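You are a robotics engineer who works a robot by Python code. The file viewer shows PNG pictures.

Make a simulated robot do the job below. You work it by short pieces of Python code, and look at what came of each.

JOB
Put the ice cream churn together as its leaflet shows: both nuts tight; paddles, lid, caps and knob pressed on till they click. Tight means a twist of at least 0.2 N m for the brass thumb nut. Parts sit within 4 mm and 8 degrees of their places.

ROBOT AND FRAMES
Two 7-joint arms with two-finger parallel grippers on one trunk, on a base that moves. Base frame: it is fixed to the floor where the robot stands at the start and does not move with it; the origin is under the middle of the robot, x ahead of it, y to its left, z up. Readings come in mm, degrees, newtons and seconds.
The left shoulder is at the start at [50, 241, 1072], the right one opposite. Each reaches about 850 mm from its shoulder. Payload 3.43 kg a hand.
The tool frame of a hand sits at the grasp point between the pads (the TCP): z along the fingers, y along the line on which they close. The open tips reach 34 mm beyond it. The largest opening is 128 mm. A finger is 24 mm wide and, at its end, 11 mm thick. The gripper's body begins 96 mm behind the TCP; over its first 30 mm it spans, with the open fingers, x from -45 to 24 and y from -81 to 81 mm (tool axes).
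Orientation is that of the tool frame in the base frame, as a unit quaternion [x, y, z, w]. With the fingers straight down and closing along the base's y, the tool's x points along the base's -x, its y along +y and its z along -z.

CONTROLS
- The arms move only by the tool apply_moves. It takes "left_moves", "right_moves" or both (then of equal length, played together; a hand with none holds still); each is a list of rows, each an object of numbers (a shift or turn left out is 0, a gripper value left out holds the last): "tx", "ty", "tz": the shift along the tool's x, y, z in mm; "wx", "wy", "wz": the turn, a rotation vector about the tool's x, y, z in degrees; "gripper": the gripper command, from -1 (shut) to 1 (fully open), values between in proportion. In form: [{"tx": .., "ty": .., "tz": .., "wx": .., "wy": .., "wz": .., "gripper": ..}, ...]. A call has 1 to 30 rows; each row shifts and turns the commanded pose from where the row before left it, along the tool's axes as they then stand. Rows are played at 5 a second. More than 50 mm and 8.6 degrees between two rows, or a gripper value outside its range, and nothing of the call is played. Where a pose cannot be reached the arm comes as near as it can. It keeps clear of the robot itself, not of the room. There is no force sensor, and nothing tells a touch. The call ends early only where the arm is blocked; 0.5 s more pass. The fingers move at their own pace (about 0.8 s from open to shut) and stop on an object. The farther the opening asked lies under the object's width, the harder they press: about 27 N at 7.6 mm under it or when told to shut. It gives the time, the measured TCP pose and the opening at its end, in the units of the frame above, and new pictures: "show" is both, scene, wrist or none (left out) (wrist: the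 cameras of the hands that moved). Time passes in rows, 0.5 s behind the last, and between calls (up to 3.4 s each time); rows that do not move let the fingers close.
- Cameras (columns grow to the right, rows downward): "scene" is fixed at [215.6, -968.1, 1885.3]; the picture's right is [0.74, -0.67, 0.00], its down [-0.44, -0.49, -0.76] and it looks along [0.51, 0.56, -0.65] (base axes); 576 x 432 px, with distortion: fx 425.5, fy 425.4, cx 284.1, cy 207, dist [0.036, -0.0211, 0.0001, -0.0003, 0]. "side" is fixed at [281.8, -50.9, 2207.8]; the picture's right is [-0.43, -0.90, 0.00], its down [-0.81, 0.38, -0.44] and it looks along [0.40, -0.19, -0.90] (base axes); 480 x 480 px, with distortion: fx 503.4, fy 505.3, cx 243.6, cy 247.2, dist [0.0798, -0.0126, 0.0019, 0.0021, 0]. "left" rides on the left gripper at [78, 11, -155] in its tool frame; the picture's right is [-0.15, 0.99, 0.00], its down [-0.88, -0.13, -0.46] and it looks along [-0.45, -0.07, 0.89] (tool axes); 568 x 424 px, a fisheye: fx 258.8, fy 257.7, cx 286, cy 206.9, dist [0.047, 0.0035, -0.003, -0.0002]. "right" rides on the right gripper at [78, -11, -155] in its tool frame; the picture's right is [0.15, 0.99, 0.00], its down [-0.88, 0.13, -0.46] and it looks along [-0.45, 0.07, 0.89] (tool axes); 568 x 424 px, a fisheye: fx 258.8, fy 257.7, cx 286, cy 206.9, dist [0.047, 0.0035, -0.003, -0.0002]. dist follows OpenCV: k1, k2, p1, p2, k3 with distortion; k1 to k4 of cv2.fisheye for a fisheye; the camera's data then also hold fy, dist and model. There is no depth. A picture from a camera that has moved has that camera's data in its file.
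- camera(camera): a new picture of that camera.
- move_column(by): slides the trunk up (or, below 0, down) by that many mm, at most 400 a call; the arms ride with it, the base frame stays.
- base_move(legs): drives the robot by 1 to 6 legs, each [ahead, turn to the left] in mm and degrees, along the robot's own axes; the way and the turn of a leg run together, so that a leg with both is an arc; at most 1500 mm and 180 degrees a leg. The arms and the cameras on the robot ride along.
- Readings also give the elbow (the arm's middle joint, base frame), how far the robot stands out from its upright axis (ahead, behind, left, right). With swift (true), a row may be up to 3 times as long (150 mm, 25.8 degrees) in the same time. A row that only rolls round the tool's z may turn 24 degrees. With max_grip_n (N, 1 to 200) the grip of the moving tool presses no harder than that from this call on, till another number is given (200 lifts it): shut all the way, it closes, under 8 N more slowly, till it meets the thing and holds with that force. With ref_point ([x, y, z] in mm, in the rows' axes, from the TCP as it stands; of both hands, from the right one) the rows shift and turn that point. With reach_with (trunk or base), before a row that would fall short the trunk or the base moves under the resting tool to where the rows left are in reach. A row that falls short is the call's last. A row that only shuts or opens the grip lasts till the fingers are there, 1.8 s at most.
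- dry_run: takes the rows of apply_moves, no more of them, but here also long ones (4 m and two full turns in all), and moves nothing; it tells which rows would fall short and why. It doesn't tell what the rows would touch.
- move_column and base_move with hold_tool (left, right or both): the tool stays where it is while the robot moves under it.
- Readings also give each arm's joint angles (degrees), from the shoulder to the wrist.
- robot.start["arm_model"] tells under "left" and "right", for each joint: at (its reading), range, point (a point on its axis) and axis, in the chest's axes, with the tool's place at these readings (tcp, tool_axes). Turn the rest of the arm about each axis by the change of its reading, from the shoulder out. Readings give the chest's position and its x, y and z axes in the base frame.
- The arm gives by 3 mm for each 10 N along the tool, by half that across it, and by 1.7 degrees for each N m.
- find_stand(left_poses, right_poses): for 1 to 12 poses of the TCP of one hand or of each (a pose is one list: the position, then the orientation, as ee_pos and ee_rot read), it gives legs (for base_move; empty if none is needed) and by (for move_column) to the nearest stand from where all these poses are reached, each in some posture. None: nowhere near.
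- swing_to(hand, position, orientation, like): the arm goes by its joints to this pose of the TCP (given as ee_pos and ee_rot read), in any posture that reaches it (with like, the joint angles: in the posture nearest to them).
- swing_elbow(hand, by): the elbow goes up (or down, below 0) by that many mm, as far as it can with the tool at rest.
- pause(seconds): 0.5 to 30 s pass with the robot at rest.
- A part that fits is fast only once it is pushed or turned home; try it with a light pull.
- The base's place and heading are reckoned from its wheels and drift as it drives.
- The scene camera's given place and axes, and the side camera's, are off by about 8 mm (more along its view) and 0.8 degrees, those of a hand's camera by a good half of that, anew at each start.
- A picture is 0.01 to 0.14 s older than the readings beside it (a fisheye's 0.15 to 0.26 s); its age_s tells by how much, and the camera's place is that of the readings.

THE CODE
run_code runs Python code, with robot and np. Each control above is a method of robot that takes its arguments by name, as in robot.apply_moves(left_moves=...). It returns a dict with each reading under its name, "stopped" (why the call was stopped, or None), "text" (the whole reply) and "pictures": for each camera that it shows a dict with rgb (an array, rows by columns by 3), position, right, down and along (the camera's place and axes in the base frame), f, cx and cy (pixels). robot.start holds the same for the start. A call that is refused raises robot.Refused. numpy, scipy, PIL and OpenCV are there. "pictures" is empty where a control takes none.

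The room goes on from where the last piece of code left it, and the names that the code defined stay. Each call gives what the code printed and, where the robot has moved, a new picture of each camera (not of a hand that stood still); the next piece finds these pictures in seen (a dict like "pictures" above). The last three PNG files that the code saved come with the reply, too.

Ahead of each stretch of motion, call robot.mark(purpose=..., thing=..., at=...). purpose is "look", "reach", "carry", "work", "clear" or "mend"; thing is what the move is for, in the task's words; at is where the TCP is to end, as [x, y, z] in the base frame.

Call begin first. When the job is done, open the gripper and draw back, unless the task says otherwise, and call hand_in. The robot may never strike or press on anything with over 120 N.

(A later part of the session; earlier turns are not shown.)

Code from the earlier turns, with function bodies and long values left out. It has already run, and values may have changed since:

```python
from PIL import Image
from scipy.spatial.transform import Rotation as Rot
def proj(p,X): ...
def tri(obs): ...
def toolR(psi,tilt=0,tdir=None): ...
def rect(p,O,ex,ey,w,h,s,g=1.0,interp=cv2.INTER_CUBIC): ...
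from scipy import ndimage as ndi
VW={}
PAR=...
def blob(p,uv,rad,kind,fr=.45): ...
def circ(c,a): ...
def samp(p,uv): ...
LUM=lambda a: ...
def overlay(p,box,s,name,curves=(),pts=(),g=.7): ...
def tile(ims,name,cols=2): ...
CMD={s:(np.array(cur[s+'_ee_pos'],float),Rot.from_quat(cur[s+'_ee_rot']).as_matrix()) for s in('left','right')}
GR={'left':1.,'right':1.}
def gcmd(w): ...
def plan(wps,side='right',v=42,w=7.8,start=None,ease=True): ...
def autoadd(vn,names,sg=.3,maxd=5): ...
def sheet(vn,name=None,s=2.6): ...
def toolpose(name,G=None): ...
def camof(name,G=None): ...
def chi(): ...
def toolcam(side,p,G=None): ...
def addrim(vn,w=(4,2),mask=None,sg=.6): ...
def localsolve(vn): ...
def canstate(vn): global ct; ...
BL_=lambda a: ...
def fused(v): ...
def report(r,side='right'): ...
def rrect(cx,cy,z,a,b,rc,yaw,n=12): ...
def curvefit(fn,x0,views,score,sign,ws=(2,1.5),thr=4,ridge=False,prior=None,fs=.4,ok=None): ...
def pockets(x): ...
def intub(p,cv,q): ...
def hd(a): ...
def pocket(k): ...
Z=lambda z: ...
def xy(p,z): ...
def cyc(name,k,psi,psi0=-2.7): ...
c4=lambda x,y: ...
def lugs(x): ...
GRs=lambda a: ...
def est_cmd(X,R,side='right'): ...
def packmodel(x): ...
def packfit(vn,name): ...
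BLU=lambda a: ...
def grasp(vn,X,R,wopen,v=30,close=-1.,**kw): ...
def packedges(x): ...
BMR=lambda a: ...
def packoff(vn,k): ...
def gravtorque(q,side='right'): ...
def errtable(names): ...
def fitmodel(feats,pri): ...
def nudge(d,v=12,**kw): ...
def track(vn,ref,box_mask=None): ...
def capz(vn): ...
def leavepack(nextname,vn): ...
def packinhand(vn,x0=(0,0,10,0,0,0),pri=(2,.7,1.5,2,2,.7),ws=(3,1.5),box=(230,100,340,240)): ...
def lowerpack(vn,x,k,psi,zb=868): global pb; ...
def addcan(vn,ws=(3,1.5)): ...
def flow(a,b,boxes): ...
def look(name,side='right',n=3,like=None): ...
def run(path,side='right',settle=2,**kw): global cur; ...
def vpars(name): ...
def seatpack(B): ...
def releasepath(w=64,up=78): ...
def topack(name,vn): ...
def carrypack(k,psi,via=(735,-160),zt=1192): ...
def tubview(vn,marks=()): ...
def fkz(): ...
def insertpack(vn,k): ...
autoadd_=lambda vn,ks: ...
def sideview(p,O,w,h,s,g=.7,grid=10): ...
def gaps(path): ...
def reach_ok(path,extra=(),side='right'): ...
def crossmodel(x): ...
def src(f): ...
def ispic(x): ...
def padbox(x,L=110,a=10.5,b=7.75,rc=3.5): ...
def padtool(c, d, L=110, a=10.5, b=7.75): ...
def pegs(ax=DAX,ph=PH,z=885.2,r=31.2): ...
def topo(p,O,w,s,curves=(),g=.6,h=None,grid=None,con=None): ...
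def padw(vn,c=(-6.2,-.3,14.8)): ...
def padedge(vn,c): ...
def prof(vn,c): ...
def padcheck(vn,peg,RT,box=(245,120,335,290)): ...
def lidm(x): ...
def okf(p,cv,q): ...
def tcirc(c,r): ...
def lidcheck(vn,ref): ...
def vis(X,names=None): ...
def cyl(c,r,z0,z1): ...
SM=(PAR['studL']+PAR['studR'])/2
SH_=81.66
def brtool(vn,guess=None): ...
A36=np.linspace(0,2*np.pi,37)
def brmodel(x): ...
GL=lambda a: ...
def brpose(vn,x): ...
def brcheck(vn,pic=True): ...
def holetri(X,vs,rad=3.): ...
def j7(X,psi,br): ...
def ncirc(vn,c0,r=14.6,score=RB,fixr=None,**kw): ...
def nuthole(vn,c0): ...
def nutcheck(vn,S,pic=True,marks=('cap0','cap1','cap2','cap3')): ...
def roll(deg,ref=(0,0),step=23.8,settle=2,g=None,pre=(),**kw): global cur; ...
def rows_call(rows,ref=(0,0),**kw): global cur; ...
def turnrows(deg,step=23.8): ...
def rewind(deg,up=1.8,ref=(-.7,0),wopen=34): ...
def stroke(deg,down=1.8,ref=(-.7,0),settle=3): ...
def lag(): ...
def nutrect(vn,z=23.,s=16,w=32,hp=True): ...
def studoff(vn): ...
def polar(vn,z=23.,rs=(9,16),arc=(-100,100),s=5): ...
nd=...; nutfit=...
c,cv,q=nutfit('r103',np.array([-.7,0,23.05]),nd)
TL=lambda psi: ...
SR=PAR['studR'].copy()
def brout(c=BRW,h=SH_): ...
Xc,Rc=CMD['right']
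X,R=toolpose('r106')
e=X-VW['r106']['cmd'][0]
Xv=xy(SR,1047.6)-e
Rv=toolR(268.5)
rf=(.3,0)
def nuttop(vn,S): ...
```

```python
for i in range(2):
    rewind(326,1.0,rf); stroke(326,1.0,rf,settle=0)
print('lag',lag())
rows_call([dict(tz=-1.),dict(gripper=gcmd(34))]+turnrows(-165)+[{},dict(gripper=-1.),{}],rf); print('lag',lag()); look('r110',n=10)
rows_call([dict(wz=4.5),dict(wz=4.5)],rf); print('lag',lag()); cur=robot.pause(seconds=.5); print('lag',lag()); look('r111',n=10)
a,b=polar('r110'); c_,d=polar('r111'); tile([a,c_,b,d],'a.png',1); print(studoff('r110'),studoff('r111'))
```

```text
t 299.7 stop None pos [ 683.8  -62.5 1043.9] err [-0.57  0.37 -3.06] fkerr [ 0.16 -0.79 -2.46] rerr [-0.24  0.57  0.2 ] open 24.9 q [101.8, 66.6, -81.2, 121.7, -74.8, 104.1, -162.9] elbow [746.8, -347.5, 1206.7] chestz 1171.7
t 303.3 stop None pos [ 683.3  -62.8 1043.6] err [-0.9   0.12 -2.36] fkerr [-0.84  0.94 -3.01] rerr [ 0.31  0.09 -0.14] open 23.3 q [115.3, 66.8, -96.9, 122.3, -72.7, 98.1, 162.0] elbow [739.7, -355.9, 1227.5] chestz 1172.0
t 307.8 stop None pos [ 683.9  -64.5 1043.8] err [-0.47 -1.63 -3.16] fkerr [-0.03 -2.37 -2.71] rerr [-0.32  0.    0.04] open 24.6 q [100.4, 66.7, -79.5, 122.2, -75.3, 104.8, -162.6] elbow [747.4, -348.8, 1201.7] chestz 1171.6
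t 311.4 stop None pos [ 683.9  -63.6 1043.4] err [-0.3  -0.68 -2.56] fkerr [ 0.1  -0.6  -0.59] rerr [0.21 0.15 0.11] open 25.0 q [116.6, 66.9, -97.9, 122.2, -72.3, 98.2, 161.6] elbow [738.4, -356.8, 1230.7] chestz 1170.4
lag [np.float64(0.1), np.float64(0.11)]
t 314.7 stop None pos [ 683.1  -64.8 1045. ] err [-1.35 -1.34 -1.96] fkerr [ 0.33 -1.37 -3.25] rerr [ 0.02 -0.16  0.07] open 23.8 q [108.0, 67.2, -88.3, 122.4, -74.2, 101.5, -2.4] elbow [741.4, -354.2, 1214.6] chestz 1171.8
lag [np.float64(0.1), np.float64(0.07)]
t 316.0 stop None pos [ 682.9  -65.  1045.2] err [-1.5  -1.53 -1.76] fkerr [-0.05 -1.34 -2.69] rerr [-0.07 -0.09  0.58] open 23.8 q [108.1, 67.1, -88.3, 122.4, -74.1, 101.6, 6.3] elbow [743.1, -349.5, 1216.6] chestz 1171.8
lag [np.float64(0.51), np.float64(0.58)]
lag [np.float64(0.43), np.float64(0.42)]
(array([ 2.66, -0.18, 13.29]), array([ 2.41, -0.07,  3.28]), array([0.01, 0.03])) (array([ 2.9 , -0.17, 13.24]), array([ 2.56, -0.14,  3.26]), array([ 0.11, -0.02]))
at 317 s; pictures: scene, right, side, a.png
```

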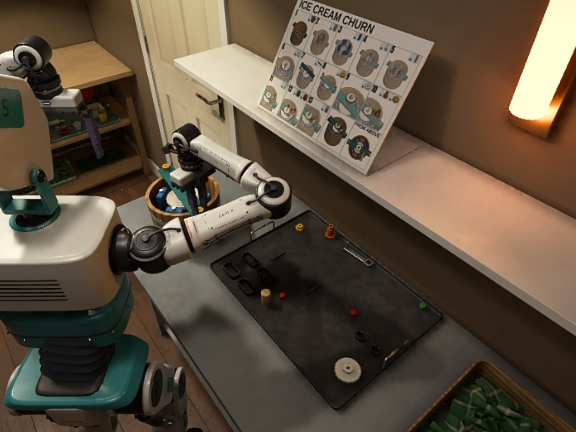

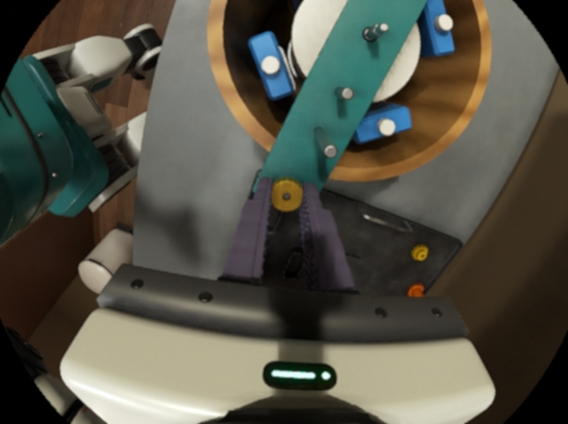

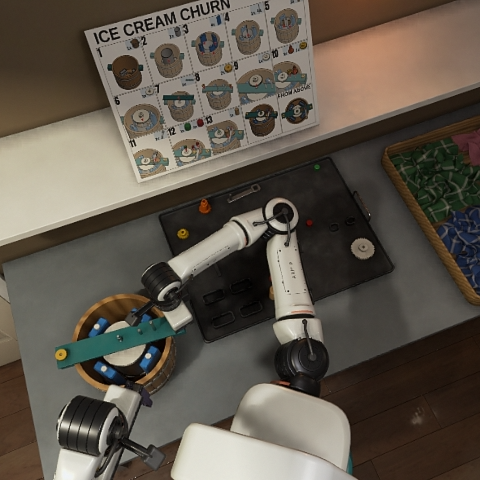

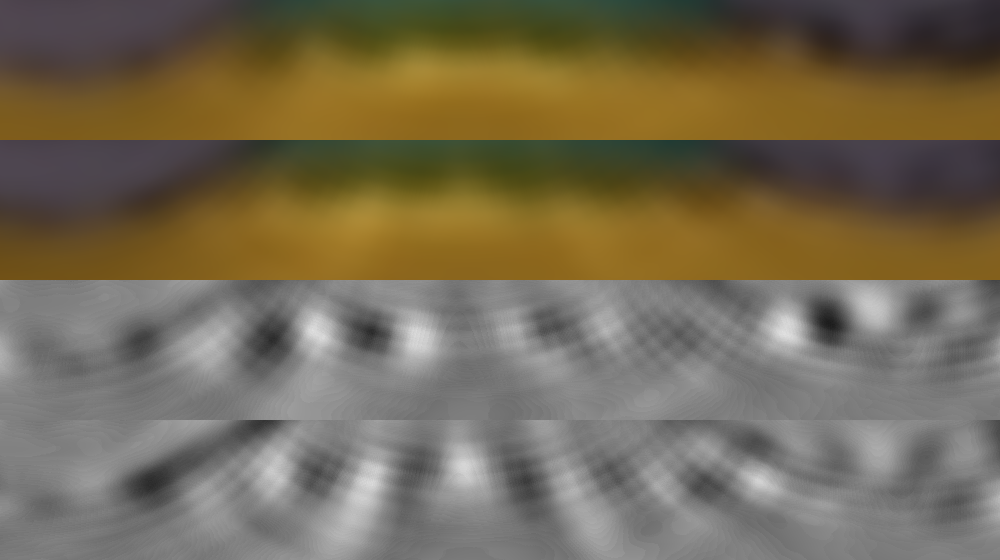

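```python
rows_call([dict(wz=5),dict(wz=5)],rf); print('lag',lag()); cur=robot.pause(seconds=.5); print('lag',lag()); look('r112',n=10)
e_,f_=polar('r112'); tile([b,d,f_],'a.png',1)
```

```text
t 317.3 stop None pos [ 683.2  -64.8 1045.6] err [-1.15 -1.33 -1.36] fkerr [-0.57 -1.43 -2.53] rerr [-0.08  0.08  0.61] open 24.6 q [108.1, 67.0, -88.3, 122.3, -73.9, 101.7, 16.2] elbow [743.1, -349.5, 1216.6] chestz 1171.9
lag [np.float64(0.65), np.float64(0.61)]
lag [np.float64(0.65), np.float64(0.53)]
at 318 s; pictures: scene, right, side, a.png
```

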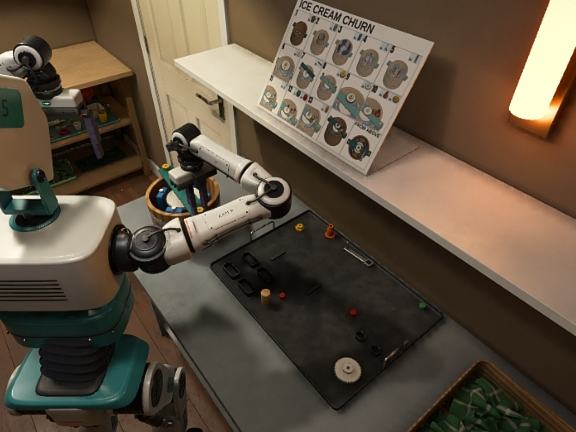

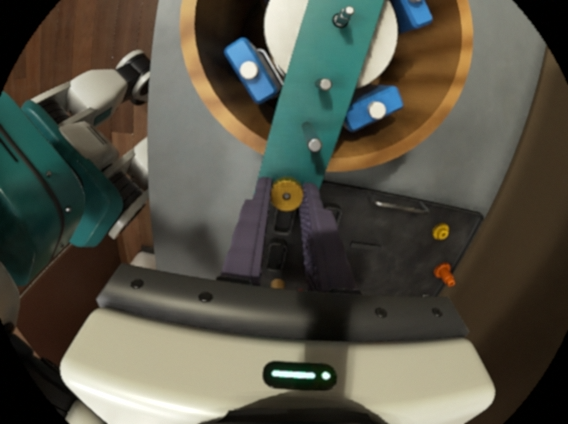

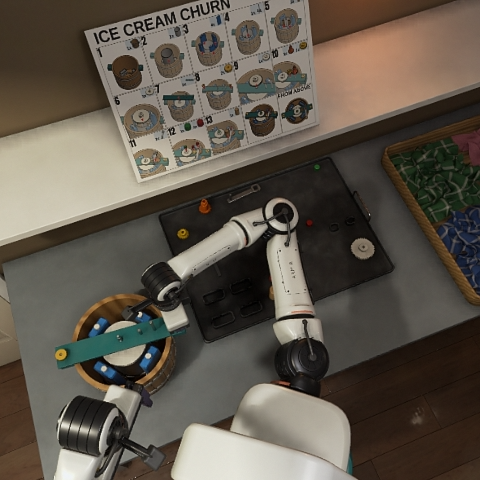

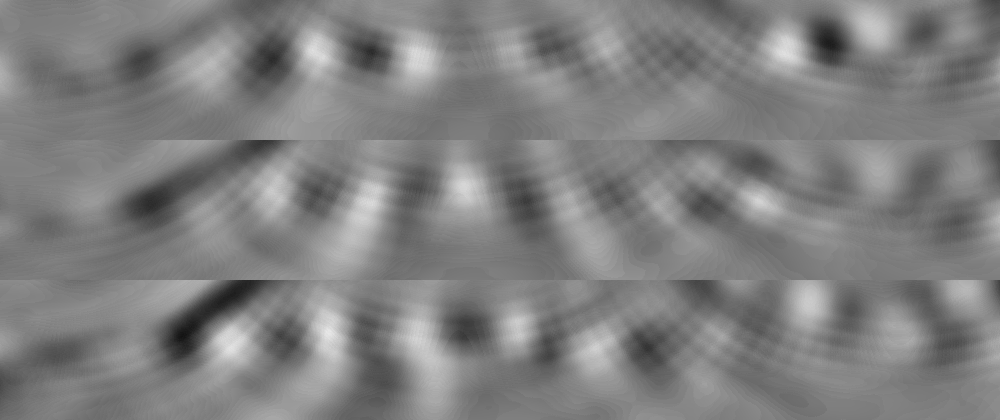

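```python
for vn in ['r110','r111','r112']:
    addrim(vn,(4,2)); autoadd(vn,['cap2','cap3','yellow'],maxd=3); localsolve(vn); print(vn,PAR['n_'+vn])
u_=hd(SH_)
def tiptri(X,vs,rad):
    ob=[]
    for vn in vs:
        p=camof(vn); u=proj(p,X); d=np.linalg.norm(X-p['position']); b=blob(p,u,rad*p['f']/d,'lum'); b=blob(p,b,rad*p['f']/d,'lum'); ob.append((p,b))
    Y=tri(ob); Y=Y[0] if isinstance(Y,tuple) else Y
    return Y,[np.round(proj(p,Y)-b,2) for p,b in ob]
ST,e=tiptri(np.array([703.6,74.5,1035.5]),['r110','r111','r112','r84','r85','r87','r89','r92','r80'],2.); print('shaft tip',ST,e)
TP,e=tiptri(xy(SM-81.7*u_,1065),['r110','r111','r112','r104','r105','r109'],3.); print('tall',TP,e,(TP-SM)@u_)
SP,e=tiptri(xy(SM-48.6*u_,1035),['r110','r111','r112','r80'],3.); print('short',SP,e,(SP-SM)@u_)
ims=[]
for vn in ['r112','r110','r87','r92','r80','r96']:
    p=camof(vn); u=proj(p,ST-[0,0,14]); k=20*p['f']/np.linalg.norm(ST-p['position']); ims.append(overlay(p,(u[0]-k,u[1]-k,u[0]+k,u[1]+k),230/k,None,[],g=.7))
tile(ims,'a.png',3)
```

```text
r110 [-0.34  0.08  0.43 -0.09  0.01  0.12]
r111 [ 0.14  0.11  0.46 -0.06  0.03  0.08]
r112 [-0.    0.23  0.65 -0.09 -0.01  0.04]
shaft tip [ 703.64   75.42 1034.92] [array([ 0.12, -0.31]), array([-0.01, -0.24]), array([-0.32, -0.37]), array([-0.29, -0.12]), array([-0.24, -0.07]), array([-0.27, -0.19]), array([-0.17, -0.01]), array([-0.02, -0.04]), array([ 0.31, -0.36])]
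tall [ 692.54   -7.6  1066.16] [array([2.41, 0.14]), array([ 2.43, -0.19]), array([ 2.25, -1.19]), array([-0.16, -0.29]), array([-1.23, -0.47]), array([6.56, 2.08])] -82.0852820691195
short [ 696.58   26.37 1041.57] [array([ 4.44, -0.17]), array([ 3.82, -0.57]), array([ 2.36, -1.61]), array([ 8.89, -6.68])] -47.882900359616244
at 318 s; pictures: a.png
```

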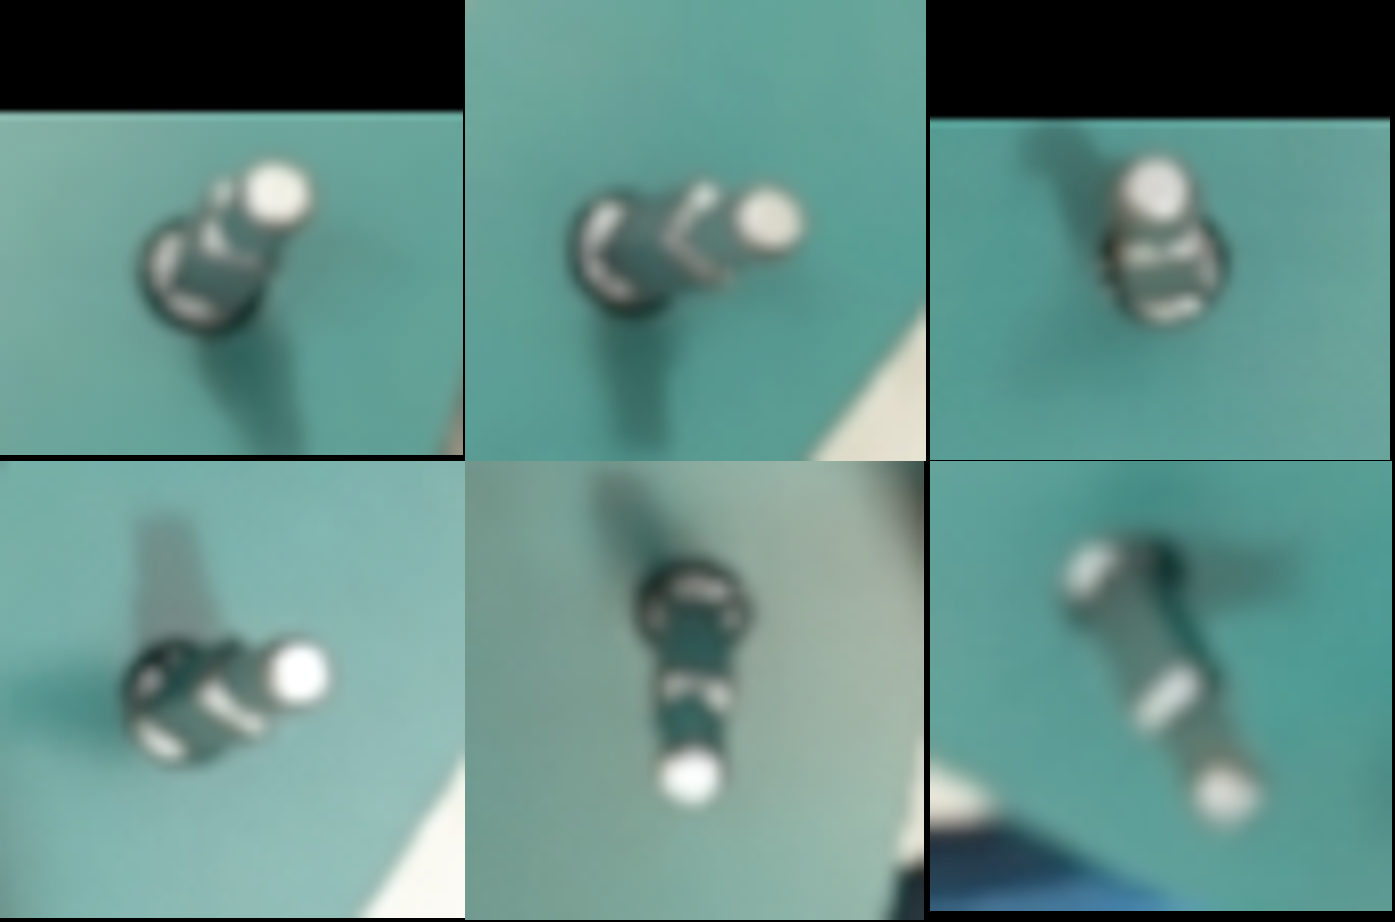

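```python
RG=lambda a:a[...,0]-.75*a[...,1]
def pinfit(X,r,vs):
    x,data,m=curvefit(lambda x:[circ(x,A36)],[*X,r],vs,RG,0,ws=(5,3,1.5),thr=1.5); return x,m
def cblob(p,uv,rad,score):
    for it in range(4):
        k=int(rad*1.8+2); x0,y0=int(round(uv[0])),int(round(uv[1])); yy,xx=np.mgrid[max(y0-k,0):y0+k+1,x0-k:x0+k+1]; v=score(p['rgb'][yy,xx].astype(float)); rr=np.hypot(xx-uv[0],yy-uv[1])
        lo=np.median(v[rr>rad*1.4]); hi=np.percentile(v[rr<rad*1.2],85); w=np.clip((v-lo)/(hi-lo)-.45,0,.3)*(rr<rad*1.5); uv=np.array([(w*xx).sum(),(w*yy).sum()])/w.sum()
    return uv
def ctri(X,vs,rad,score,init={}):
    ob=[]
    for vn in vs:
        p=camof(vn); u=np.array(init.get(vn,proj(p,X)),float); d=np.linalg.norm(X-p['position']); ob.append((p,cblob(p,u,rad*p['f']/d,score)))
    Y=tri(ob); Y=Y[0] if isinstance(Y,tuple) else Y
    return Y,[np.round(proj(p,Y)-b,1) for p,b in ob]
TP,e=ctri(xy(SM-81.7*u_,1063),['r110','r111','r112','r80','r104','r105','r109'],3.5,RG,{'r111':(330,151),'r112':(314,145),'r80':(307,118)}); print('tall',TP,e,(TP-SM)@u_,(TP-SM)@hd(SH_+90))
SP,e=ctri(xy(SM-48.6*u_,1035),['r110','r111','r112','r80','r91','r92'],3.5,RG,{'r111':(346,93),'r112':(325,84),'r80':(294,163)}); print('short',SP,e,(SP-SM)@u_,(SP-SM)@hd(SH_+90))
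SQ=np.array([703.6,75.0,1022.])
tile([topo(camof(v),SQ,22,20,[rrect(703.6,75.1,1022,3.5,3.5,.3,83)],g=.8) for v in ['r112','r110','r87','r92','r80','r71']],'a.png',3)
```

```text
tall [ 692.46   -8.01 1068.24] [array([ 0.4, -1.3]), array([2.6, 1.1]), array([2.1, 0. ]), array([-0.6,  1.9]), array([0. , 1.9]), array([-0.2,  2.3]), array([ 7.1, -4.1])] -82.49645487951989 -0.8007985744598202
Traceback (most recent call last):
  File "code193", line 16, in <module>
    SP,e=ctri(xy(SM-48.6*u_,1035),['r110','r111','r112','r80','r91','r92'],3.5,RG,{'r111':(346,93),'r112':(325,84),'r80':(294,163)}); print('short',SP,e,(SP-SM)@u_,(SP-SM)@hd(SH_+90))
         ~~~~^^^^^^^^^^^^^^^^^^^^^^^^^^^^^^^^^^^^^^^^^^^^^^^^^^^^^^^^^^^^^^^^^^^^^^^^^^^^^^^^^^^^^^^^^^^^^^^^^^^^^^^^^^^^^^^^^^^^^^^
  File "code193", line 12, in ctri
    p=camof(vn); u=np.array(init.get(vn,proj(p,X)),float); d=np.linalg.norm(X-p['position']); ob.append((p,cblob(p,u,rad*p['f']/d,score)))
                                                                                                           ~~~~~^^^^^^^^^^^^^^^^^^^^^^^^
  File "code193", line 6, in cblob
    k=int(rad*1.8+2); x0,y0=int(round(uv[0])),int(round(uv[1])); yy,xx=np.mgrid[max(y0-k,0):y0+k+1,x0-k:x0+k+1]; v=score(p['rgb'][yy,xx].astype(float)); rr=np.hypot(xx-uv[0],yy-uv[1])
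                                                                       ~~~~~~~~^^^^^^^^^^^^^^^^^^^^^^^^^^^^^^^^
ValueError: negative dimensions are not allowed
at 318 s; pictures: none, as the robot has not moved
```

```python
TP=xy(SM-81.7*u_,1065); SP=xy(SM-48.6*u_,1035)
ims=[]
for vn in ['r112','r110','r80','r104','r109','r96']:
    p=camof(vn); u=proj(p,(TP+SP)/2-[0,0,15]); k=52*p['f']/np.linalg.norm(SP-p['position']); ims.append(overlay(p,(u[0]-k,u[1]-k,u[0]+k,u[1]+k),235/k,None,cyl(TP,3.5,1006.6,TP[2])+cyl(SP,3.5,1006.6,SP[2]),g=.7))
tile(ims,'a.png',3)
SQ=np.array([703.6,75.0,1022.])
tile([topo(camof(v),SQ,22,20,[rrect(703.6,75.1,1022,3.5,3.5,.3,83)],g=.8) for v in ['r112','r110','r87','r92','r80','r71']],'b.png',3)
```

```text
at 318 s; pictures: a.png, b.png
```

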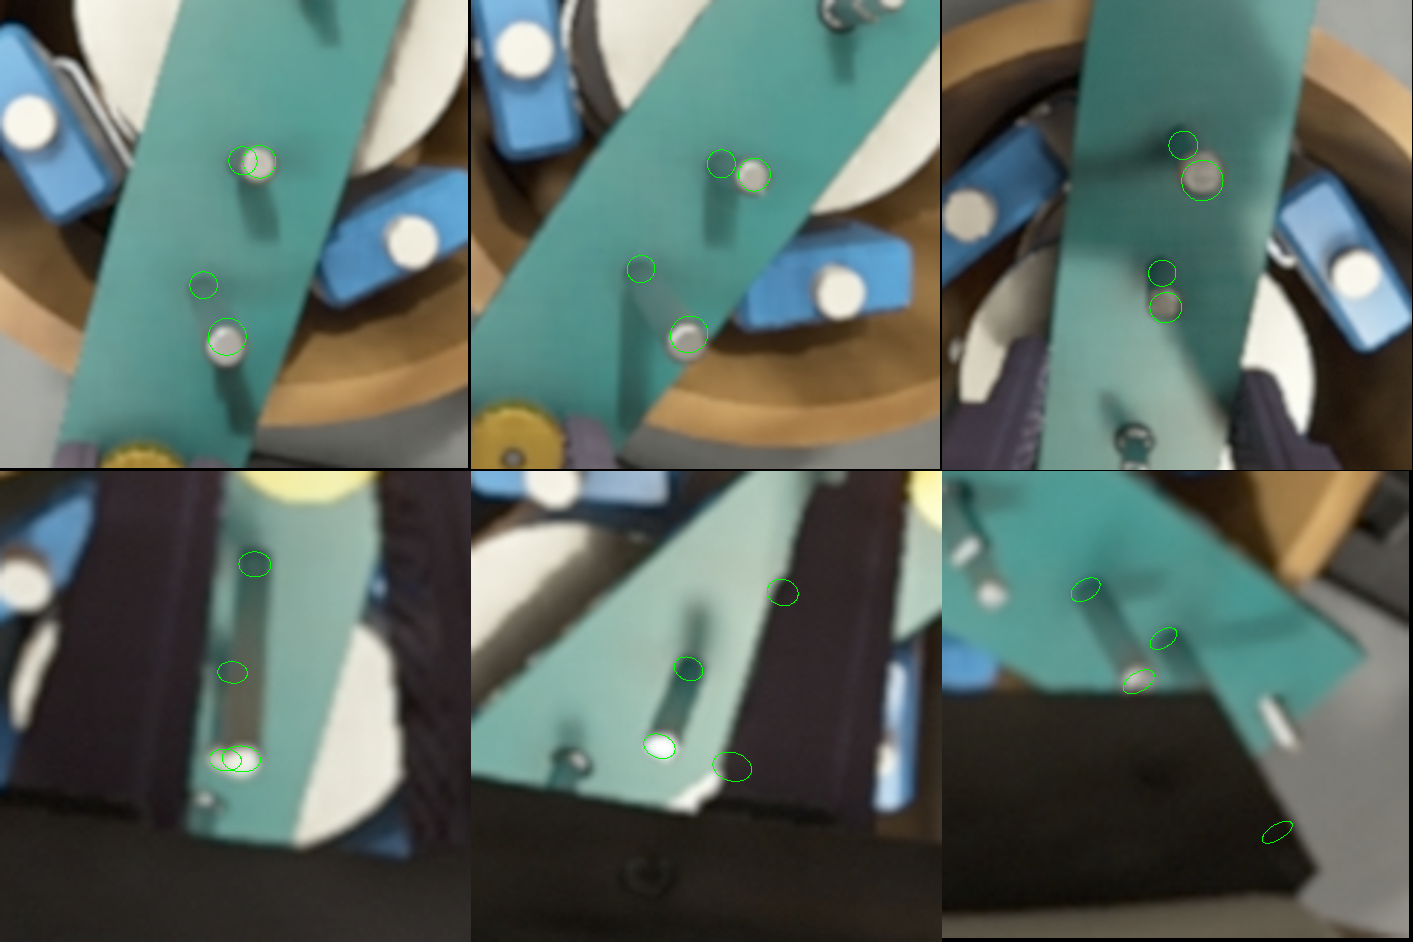

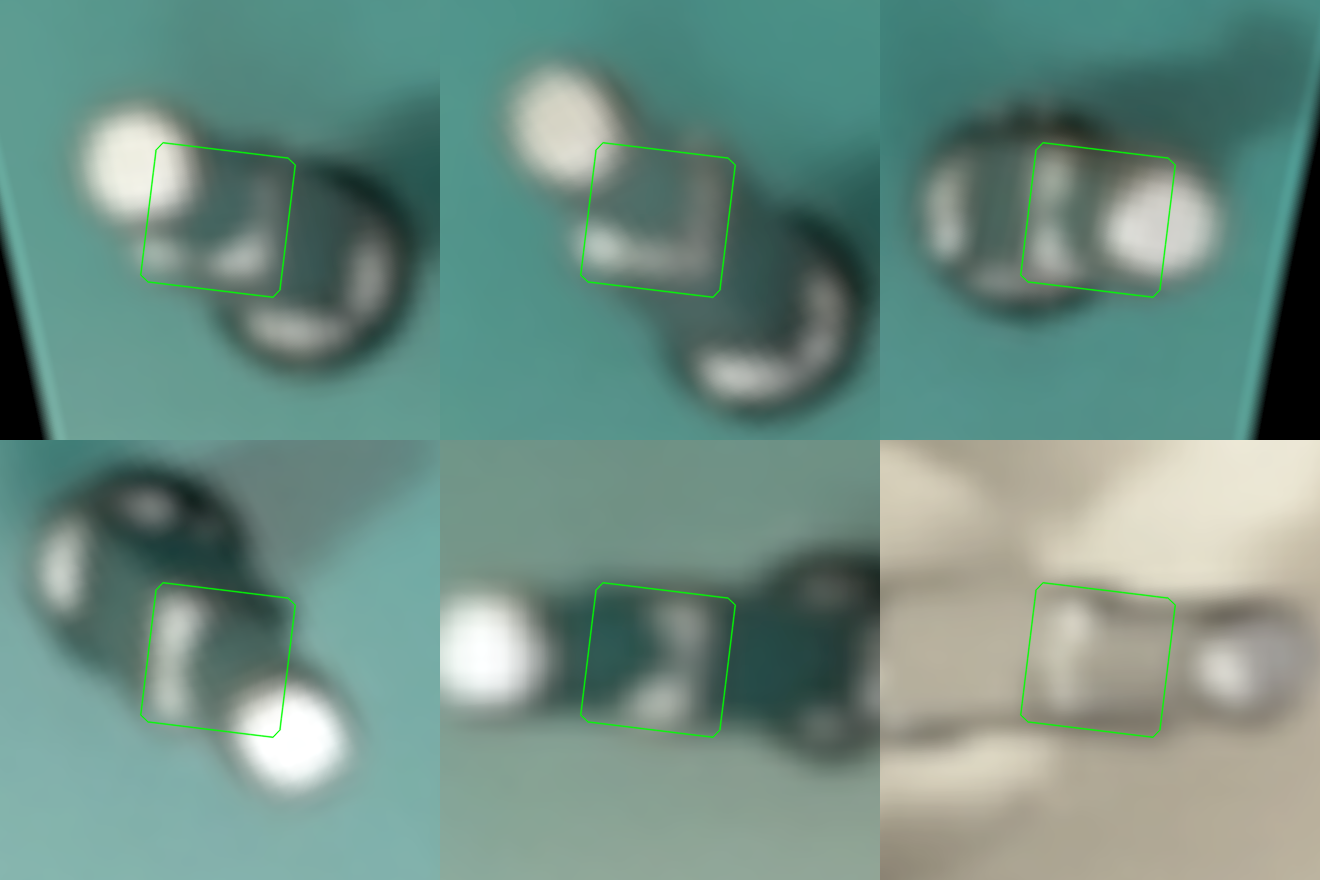

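```python
G_=PAR['gear'].copy(); print(G_)
tile([topo(camof(v),[G_[0],G_[1],z],90,7.5,[],g=1.3,grid=10) for v,z in (('r52',832),('r42',832))],'a.png',2)
tile([topo(camof(v),[G_[0],G_[1],841.4],36,12,[],g=1.6,grid=5) for v in ('r52','r53','r42','r43','r7','r6')],'b.png',3)
for v in ('r52','r53','r42','r43','r7','r6'): print(v,camof(v)['position'])
```

```text
[ 724.49 -659.91  841.44]
r52 [ 809.85 -594.73 1107.88]
r53 [ 813.43 -590.8  1107.65]
r42 [ 813.3  -522.16 1141.06]
r43 [ 816.92 -524.57 1108.3 ]
r7 [ 951.14 -609.74 1168.26]
r6 [ 880.47 -602.18 1183.27]
at 318 s; pictures: a.png, b.png
```

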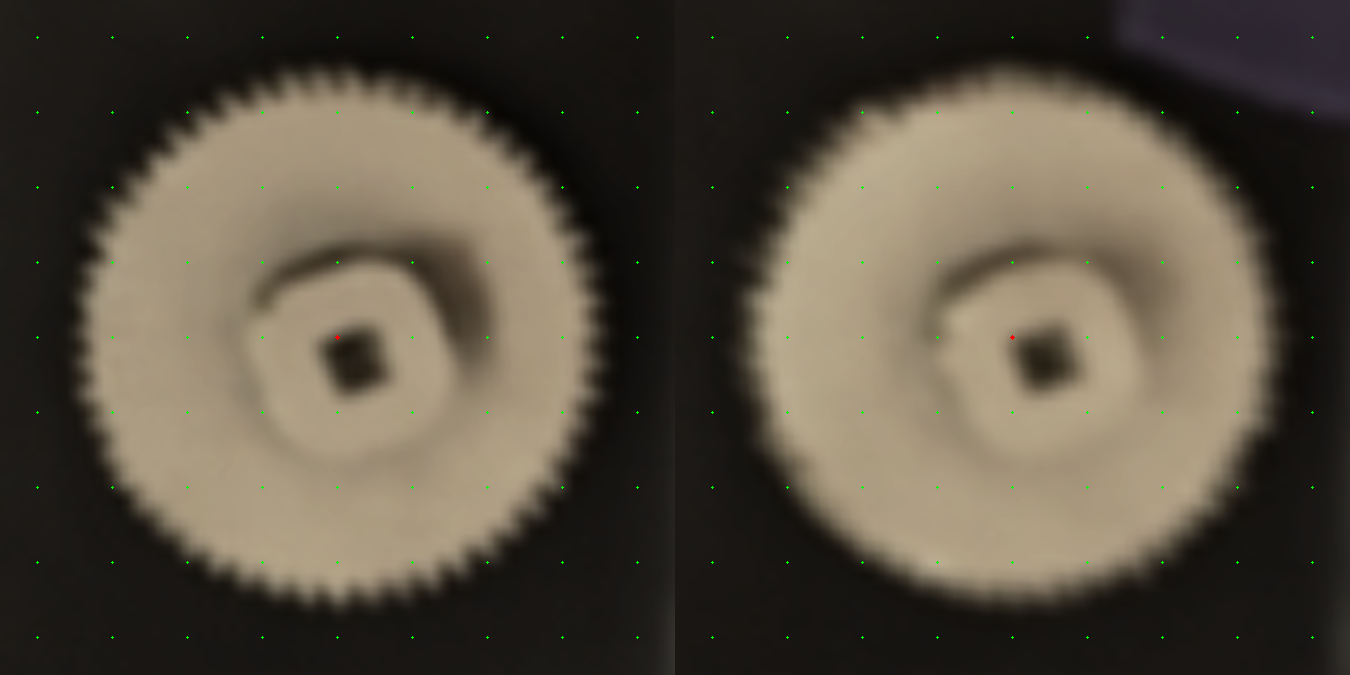

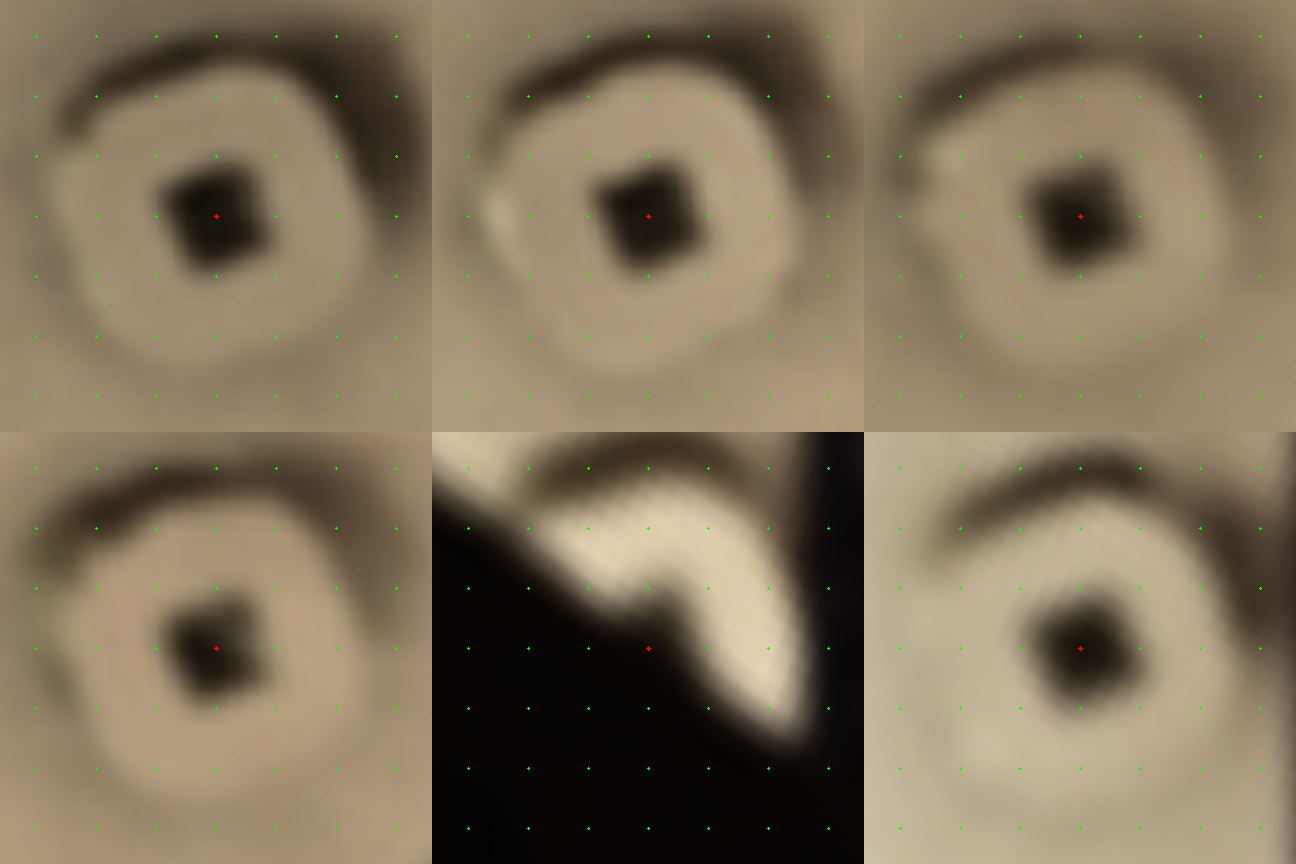

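```python
def sqm(x): return [rrect(x[0],x[1],x[2],x[3],x[3],.6,x[4],n=10)]
xg,data,m=curvefit(sqm,[*G_,3.9,20],['r52','r53','r42','r43','r44','r54'],LUM,0,ws=(1.5,1),thr=3); print(xg,m)
def sqangle(p,c,r0=2.,r1=7.,sgn=-1):
    a=rect(p,c,[1,0,0],[0,1,0],2*r1+2,2*r1+2,10).astype(float).mean(2); n=a.shape[0]; yy,xx=(np.mgrid[:n,:n]-(n-1)/2)/10; rr=np.hypot(xx,yy); w=(rr>r0)*(rr<r1)
    f=(sgn*(a-a[w].mean())*w*np.exp(4j*np.arctan2(yy,xx))).sum(); return (np.degrees(np.angle(f))/4-45)%90
print([round(sqangle(camof(v),xg[:3]),1) for v in ['r52','r53','r42','r43','r44','r54']])
Xc,Rc=CMD['right']; RG_=toolR(110.5); Xg=xy(xg,868.)
g0=GR['right']; GR['right']=gcmd(36)
path=plan([(xy(Xc,1066),Rc,36),(xy(Xc,1076)+[14,-30,0],toolR(90),38),((726,-180,1060),toolR(94),40),((735,-420,985),toolR(102),40),(xy(Xg,905)+[2,16,0],RG_,40),(xy(Xg,886),RG_,40)])
GR['right']=g0
gaps(path)
if reach_ok(path,[(Xg,RG_)]):
    robot.mark(purpose='clear',thing='second brass nut',at=[float(v) for v in xy(Xc,1066)])
    run([(Xc,Rc,gcmd(36))],settle=0)
    robot.mark(purpose='reach',thing='white gear',at=[float(v) for v in Xg])
    run(path); p=look('r113'); print(autoadd('r113',['red1','gear','green'],maxd=5)); localsolve('r113'); X,R=toolpose('r113'); p=camof('r113'); print(PAR['n_r113'],X-Xg,Rot.from_matrix(R@RG_.T).as_rotvec(degrees=True),sqangle(p,xg[:3]))
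    Image.fromarray(topo(p,xy(xg,832),90,9,sqm(xg),g=1.2)).save('a.png')
```

```text
[ 724.42 -660.05  841.58    3.48   19.04] 0.13299739066816008
[np.float64(19.4), np.float64(20.8), np.float64(19.9), np.float64(19.1), np.float64(18.2), np.float64(21.6)]
rows 17 shelf/wall gaps: hand 82 wrist 73
every row is in reach
t 319.3 stop None pos [ 683.5  -64.5 1045.9] err [-0.85 -1.03 -1.06] fkerr [-0.17 -1.27 -2.4 ] rerr [-0.16  0.    0.04] open 35.7 q [108.1, 67.0, -88.3, 122.2, -73.9, 101.7, 16.7] elbow [743.1, -349.5, 1216.6] chestz 1171.8
t 323.2 stop None pos [ 720.6 -662.5  883.6] err [-3.82 -2.45 -2.4 ] fkerr [-1.92 -1.28 -3.68] rerr [-0.19  0.13 -0.04] open 39.7 q [94.4, 144.1, -98.0, 82.6, -92.9, 84.3, -123.4] elbow [435.0, -573.7, 1149.3] chestz 1171.6
['red1', 'gear']
[ 0.45  0.79  1.1   0.07 -0.09 -0.03] [-2.39 -0.75 16.09] [0.01 0.17 0.02] 20.29299483595797
at 323 s; pictures: scene, right, side, a.png
```

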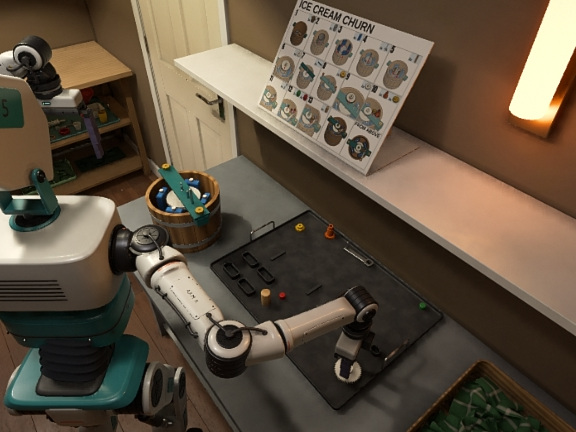

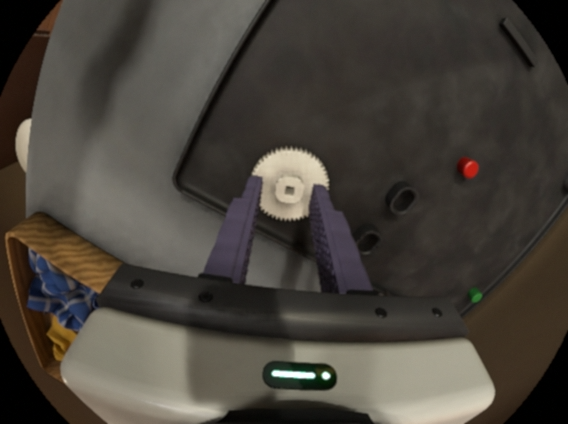

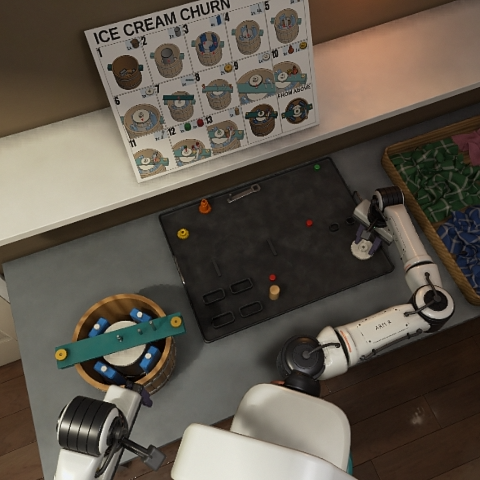

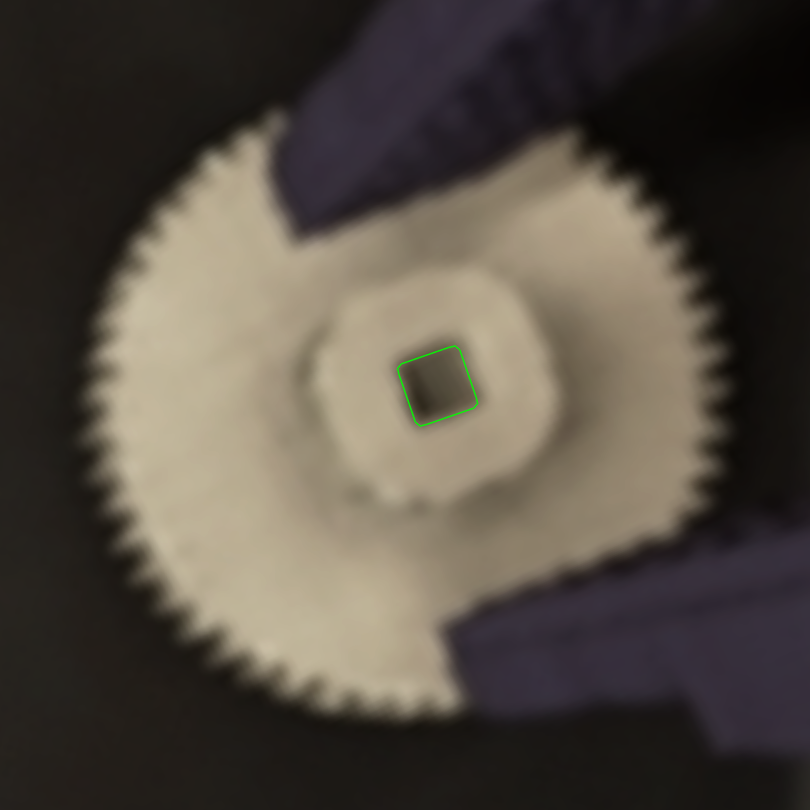

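```python
Xc,Rc=CMD['right']; Xn=np.array([Xc[0]+1.8,Xc[1]+.5,869.8]); Rn=toolR(110.)
run(plan([(Xn,Rn,34)],v=8,ease=False)); look('r114'); autoadd('r114',['red1','gear'],maxd=5); localsolve('r114'); X,R=toolpose('r114'); print(X-Xg,R.T@(xg[:3]-X))
def teeth(p,c,rp,N,ex=(1,0,0),ey=(0,1,0),arc=None,score=LUM,Ns=None):
    a=np.radians(np.arange(0,360,.25)); P_=np.array(c)+rp*(np.cos(a)[:,None]*np.array(ex)+np.sin(a)[:,None]*np.array(ey)); v=score(samp(p,proj(p,P_))); v=v-ndi.gaussian_filter1d(v,4*360/N*.6,mode='wrap')
    w=np.ones(len(a)) if arc is None else np.any([((np.degrees(a)-lo)%360)<(hi-lo) for lo,hi in arc],0)*1.
    if Ns is not None: return {n:round(abs((v*w*np.exp(1j*n*a)).sum())/w.sum(),1) for n in Ns}
    f=(v*w*np.exp(1j*N*a)).sum()/w.sum(); return round(np.degrees(np.angle(f))/N%(360/N),2),round(abs(f),1)
print(teeth(camof('r52'),xy(xg,832),34.5,56,Ns=range(50,64)))
print(teeth(camof('r113'),xy(xg,832),34.5,56,Ns=range(50,64),arc=[(50,200),(250,330)]))
```

```text
t 324.3 stop None pos [ 725.7 -661.1  867.9] err [-0.52 -1.55 -1.9 ] fkerr [-0.19 -1.45 -3.02] rerr [-0.12  0.23  0.04] open 33.8 q [95.6, 143.2, -100.5, 81.5, -93.6, 82.5, -122.8] elbow [441.6, -575.2, 1147.3] chestz 1171.6
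[ 1.28 -0.89  0.02] [ 1.26 -0.81 26.45]
{50: np.float64(1.0), 51: np.float64(7.4), 52: np.float64(0.9), 53: np.float64(1.1), 54: np.float64(0.5), 55: np.float64(0.6), 56: np.float64(0.2), 57: np.float64(0.2), 58: np.float64(0.2), 59: np.float64(0.1), 60: np.float64(0.2), 61: np.float64(0.1), 62: np.float64(0.1), 63: np.float64(0.1)}
{50: np.float64(3.7), 51: np.float64(8.1), 52: np.float64(3.2), 53: np.float64(5.4), 54: np.float64(1.7), 55: np.float64(2.3), 56: np.float64(0.6), 57: np.float64(0.5), 58: np.float64(0.5), 59: np.float64(0.9), 60: np.float64(0.0), 61: np.float64(0.5), 62: np.float64(0.3), 63: np.float64(1.1)}
at 324 s; pictures: scene, right, side
```

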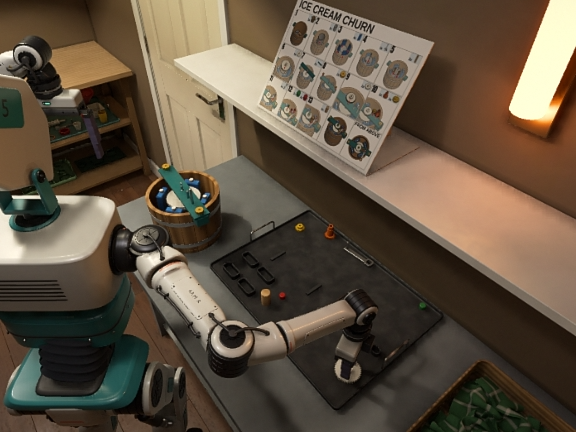

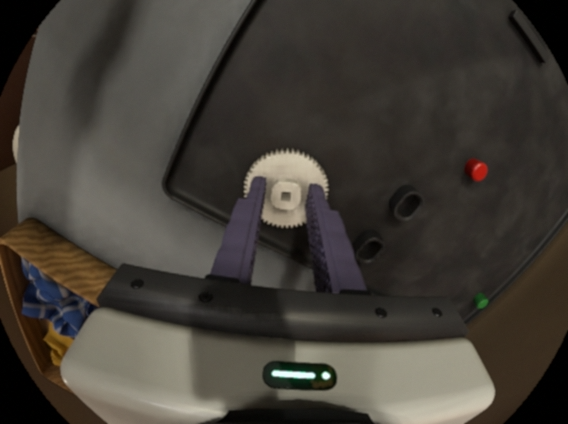

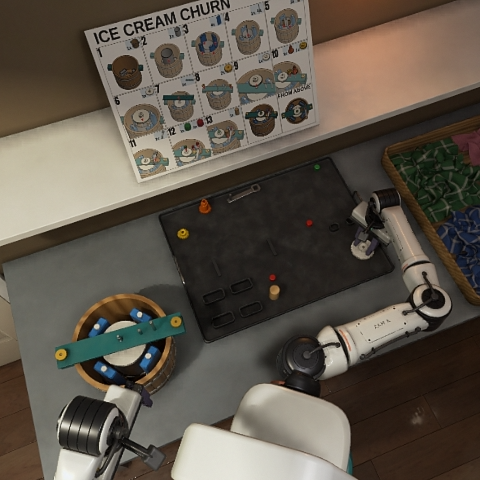

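```python
Xc,Rc=CMD['right']
r=run([(Xc,Rc,-1.)],settle=1); look('r115')
def gearfit(vn,c0=(1,0,26.5)):
    q=toolcam('right',VW[vn]['p']); x,data,m=curvefit(sqm,[*c0,3.6,0],[q],LUM,0,ws=(2,1.2,1),thr=2,prior=[9,9,.01,9,30]); return x,round((sqangle(q,x[:3])+45)%90-45,1),teeth(q,[x[0],x[1],36],34.5,51,arc=[(-45,45),(155,205)])
print(gearfit('r114'),gearfit('r115'))
RW=toolR(83.5); Xt=xy(ST,1086)-RW@[1.2,0,0]
carry=plan([(Xc+[0,1,18],Rc),((733,-560,935),toolR(107)),((738,-400,990),toolR(101)),((738,-190,1058),toolR(94)),((748,-60,1090),toolR(89)),((742,30,1097),toolR(86)),(Xt+[7,-2,8],RW),(Xt,RW)])
gaps(carry); ok=reach_ok(carry,[(xy(Xt,1048),RW)])
print(min(np.linalg.norm(x[:2]-TP[:2]) for x,R_,g in carry))
if ok and 20<r['right_gripper_width']<28:
    robot.mark(purpose='carry',thing='white gear',at=[float(v) for v in xy(Xt,1051)])
    run(carry); look('r116'); addrim('r116',(4,2)); autoadd('r116',['cap0','cap1'],maxd=3); localsolve('r116'); x=gearfit('r116'); print(x); X,R=toolpose('r116'); print(PAR['n_r116'],X+R@np.r_[x[0][:2],44]-ST); sheet('r116','a.png')
```

```text
t 325.3 stop None pos [ 725.3 -661.4  867.8] err [-0.92 -1.85 -2.  ] fkerr [-0.46 -1.45 -2.82] rerr [-0.12  0.23  0.04] open 23.1 q [95.5, 143.2, -100.5, 81.5, -93.5, 82.5, -122.8] elbow [441.1, -577.0, 1143.9] chestz 1171.6
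(array([ 1.07, -0.46, 26.5 ,  3.75, -4.25]), np.float64(-2.8), (np.float64(0.75), np.float64(12.3))) (array([ 1.03, -0.05, 26.5 ,  3.85,  1.52]), np.float64(0.6), (np.float64(0.73), np.float64(11.5)))
rows 21 shelf/wall gaps: hand 52 wrist 68
every row is in reach
54.0373873824644
t 330.0 stop None pos [ 703.4   72.2 1084.2] err [-0.1  -2.03 -1.8 ] fkerr [ 0.34 -2.3  -2.31] rerr [0.01 0.16 0.01] open 23.1 q [106.5, 41.2, -86.0, 92.7, -76.3, 104.0, 18.4] elbow [746.2, -218.5, 1243.4] chestz 1171.2
(array([ 1.09, -0.06, 26.5 ,  3.69,  0.74]), np.float64(-10.9), (np.float64(0.5), np.float64(12.3)))
[ 0.51  0.07 -0.15 -0.   -0.04  0.01] [ 0.4  -2.47  5.24]
at 330 s; pictures: scene, right, side, a.png
```

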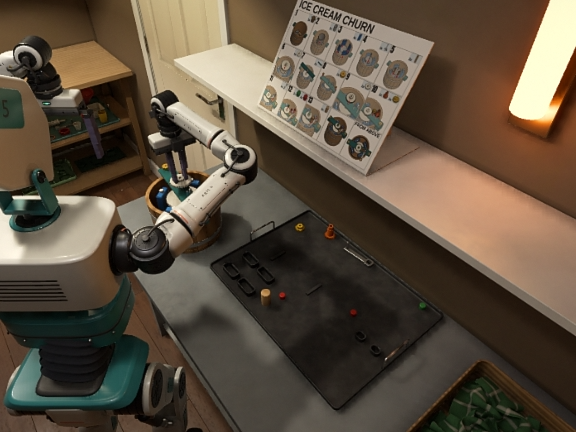

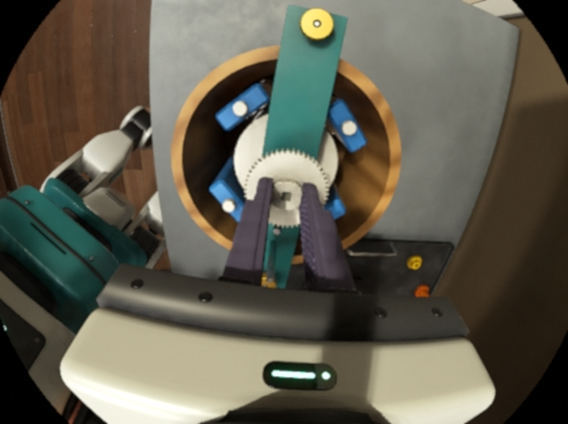

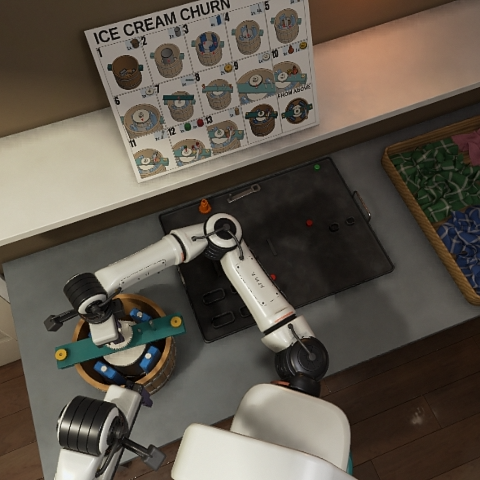

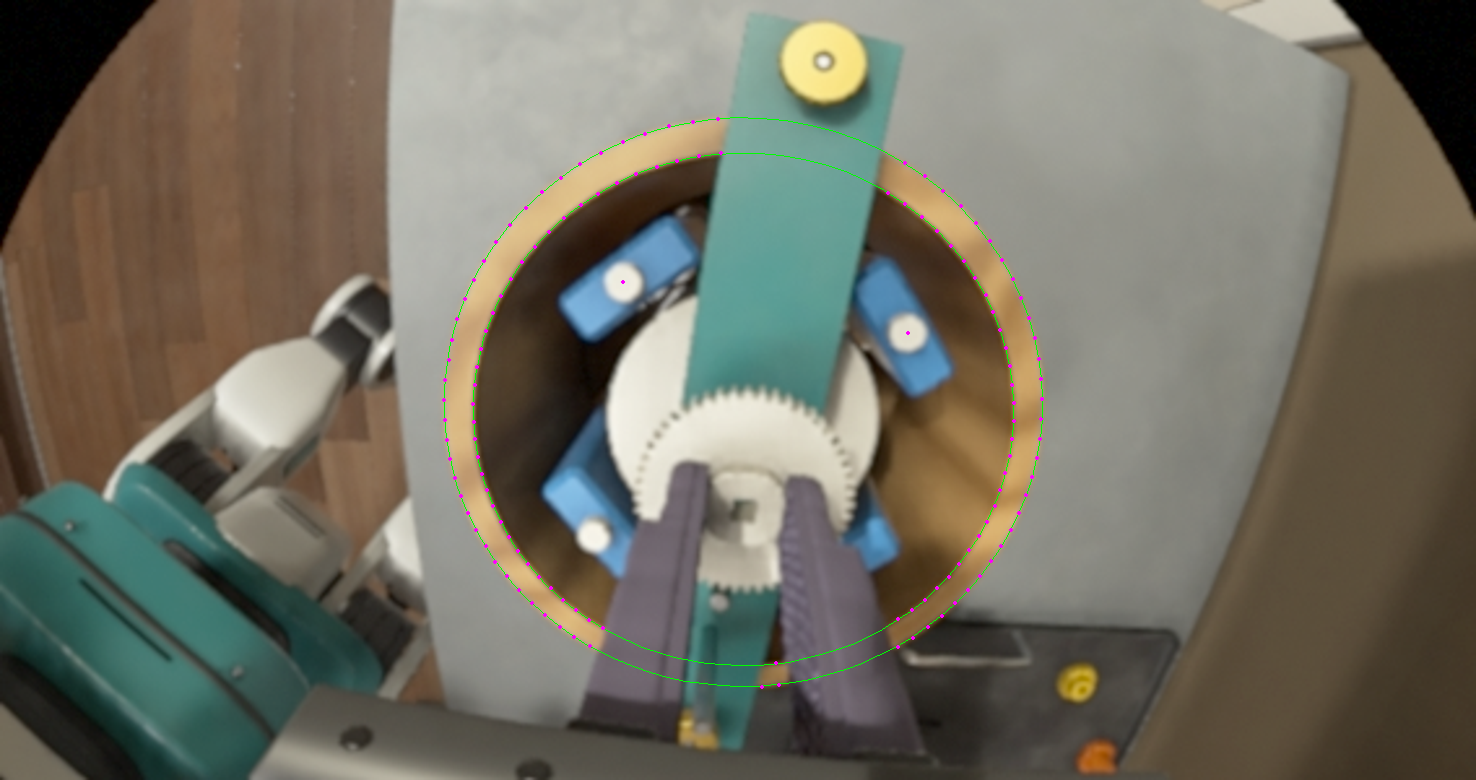

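```python
SQ=np.array([703.65,75.2,1035.]); gb=np.array([1.06,-.05,44.])
def hovercheck(vn,b,ref,box=(246,150,326,240),marks=('cap0','cap1','studL'),pic=True,g=.9,s=7):
    look(vn); addrim(vn,(4,2)); autoadd(vn,list(marks),maxd=3); localsolve(vn); X,R=toolpose(vn); d=X+R@b-ref
    print(vn,'fkz',round(fkz(),1),'offset',d,'rot err',Rot.from_matrix(R@CMD['right'][1].T).as_rotvec(degrees=True),'n',PAR['n_'+vn])
    if pic: overlay(camof(vn),box,s,'a.png',[],g=g)
    return d
Xc,Rc=CMD['right']
run([(Xc+[-.3,1.3,-d],Rc,-1.) for d in (1.5,3)]); d=hovercheck('r117',gb,SQ,pic=False)
```

```text
t 330.9 stop None pos [ 702.8   73.8 1081.5] err [-0.4  -1.73 -1.5 ] fkerr [-0.47 -2.13 -2.2 ] rerr [-0.15  0.17  0.01] open 23.1 q [106.2, 41.0, -86.1, 92.8, -76.5, 103.7, 18.5] elbow [746.9, -210.0, 1242.8] chestz 1171.1
r117 fkz -2.2 offset [-1.19 -0.68  1.83] rot err [-0.    0.23  0.14] n [ 0.02 -0.27 -0.25  0.01  0.01  0.02]
at 331 s; pictures: scene, right, side
```

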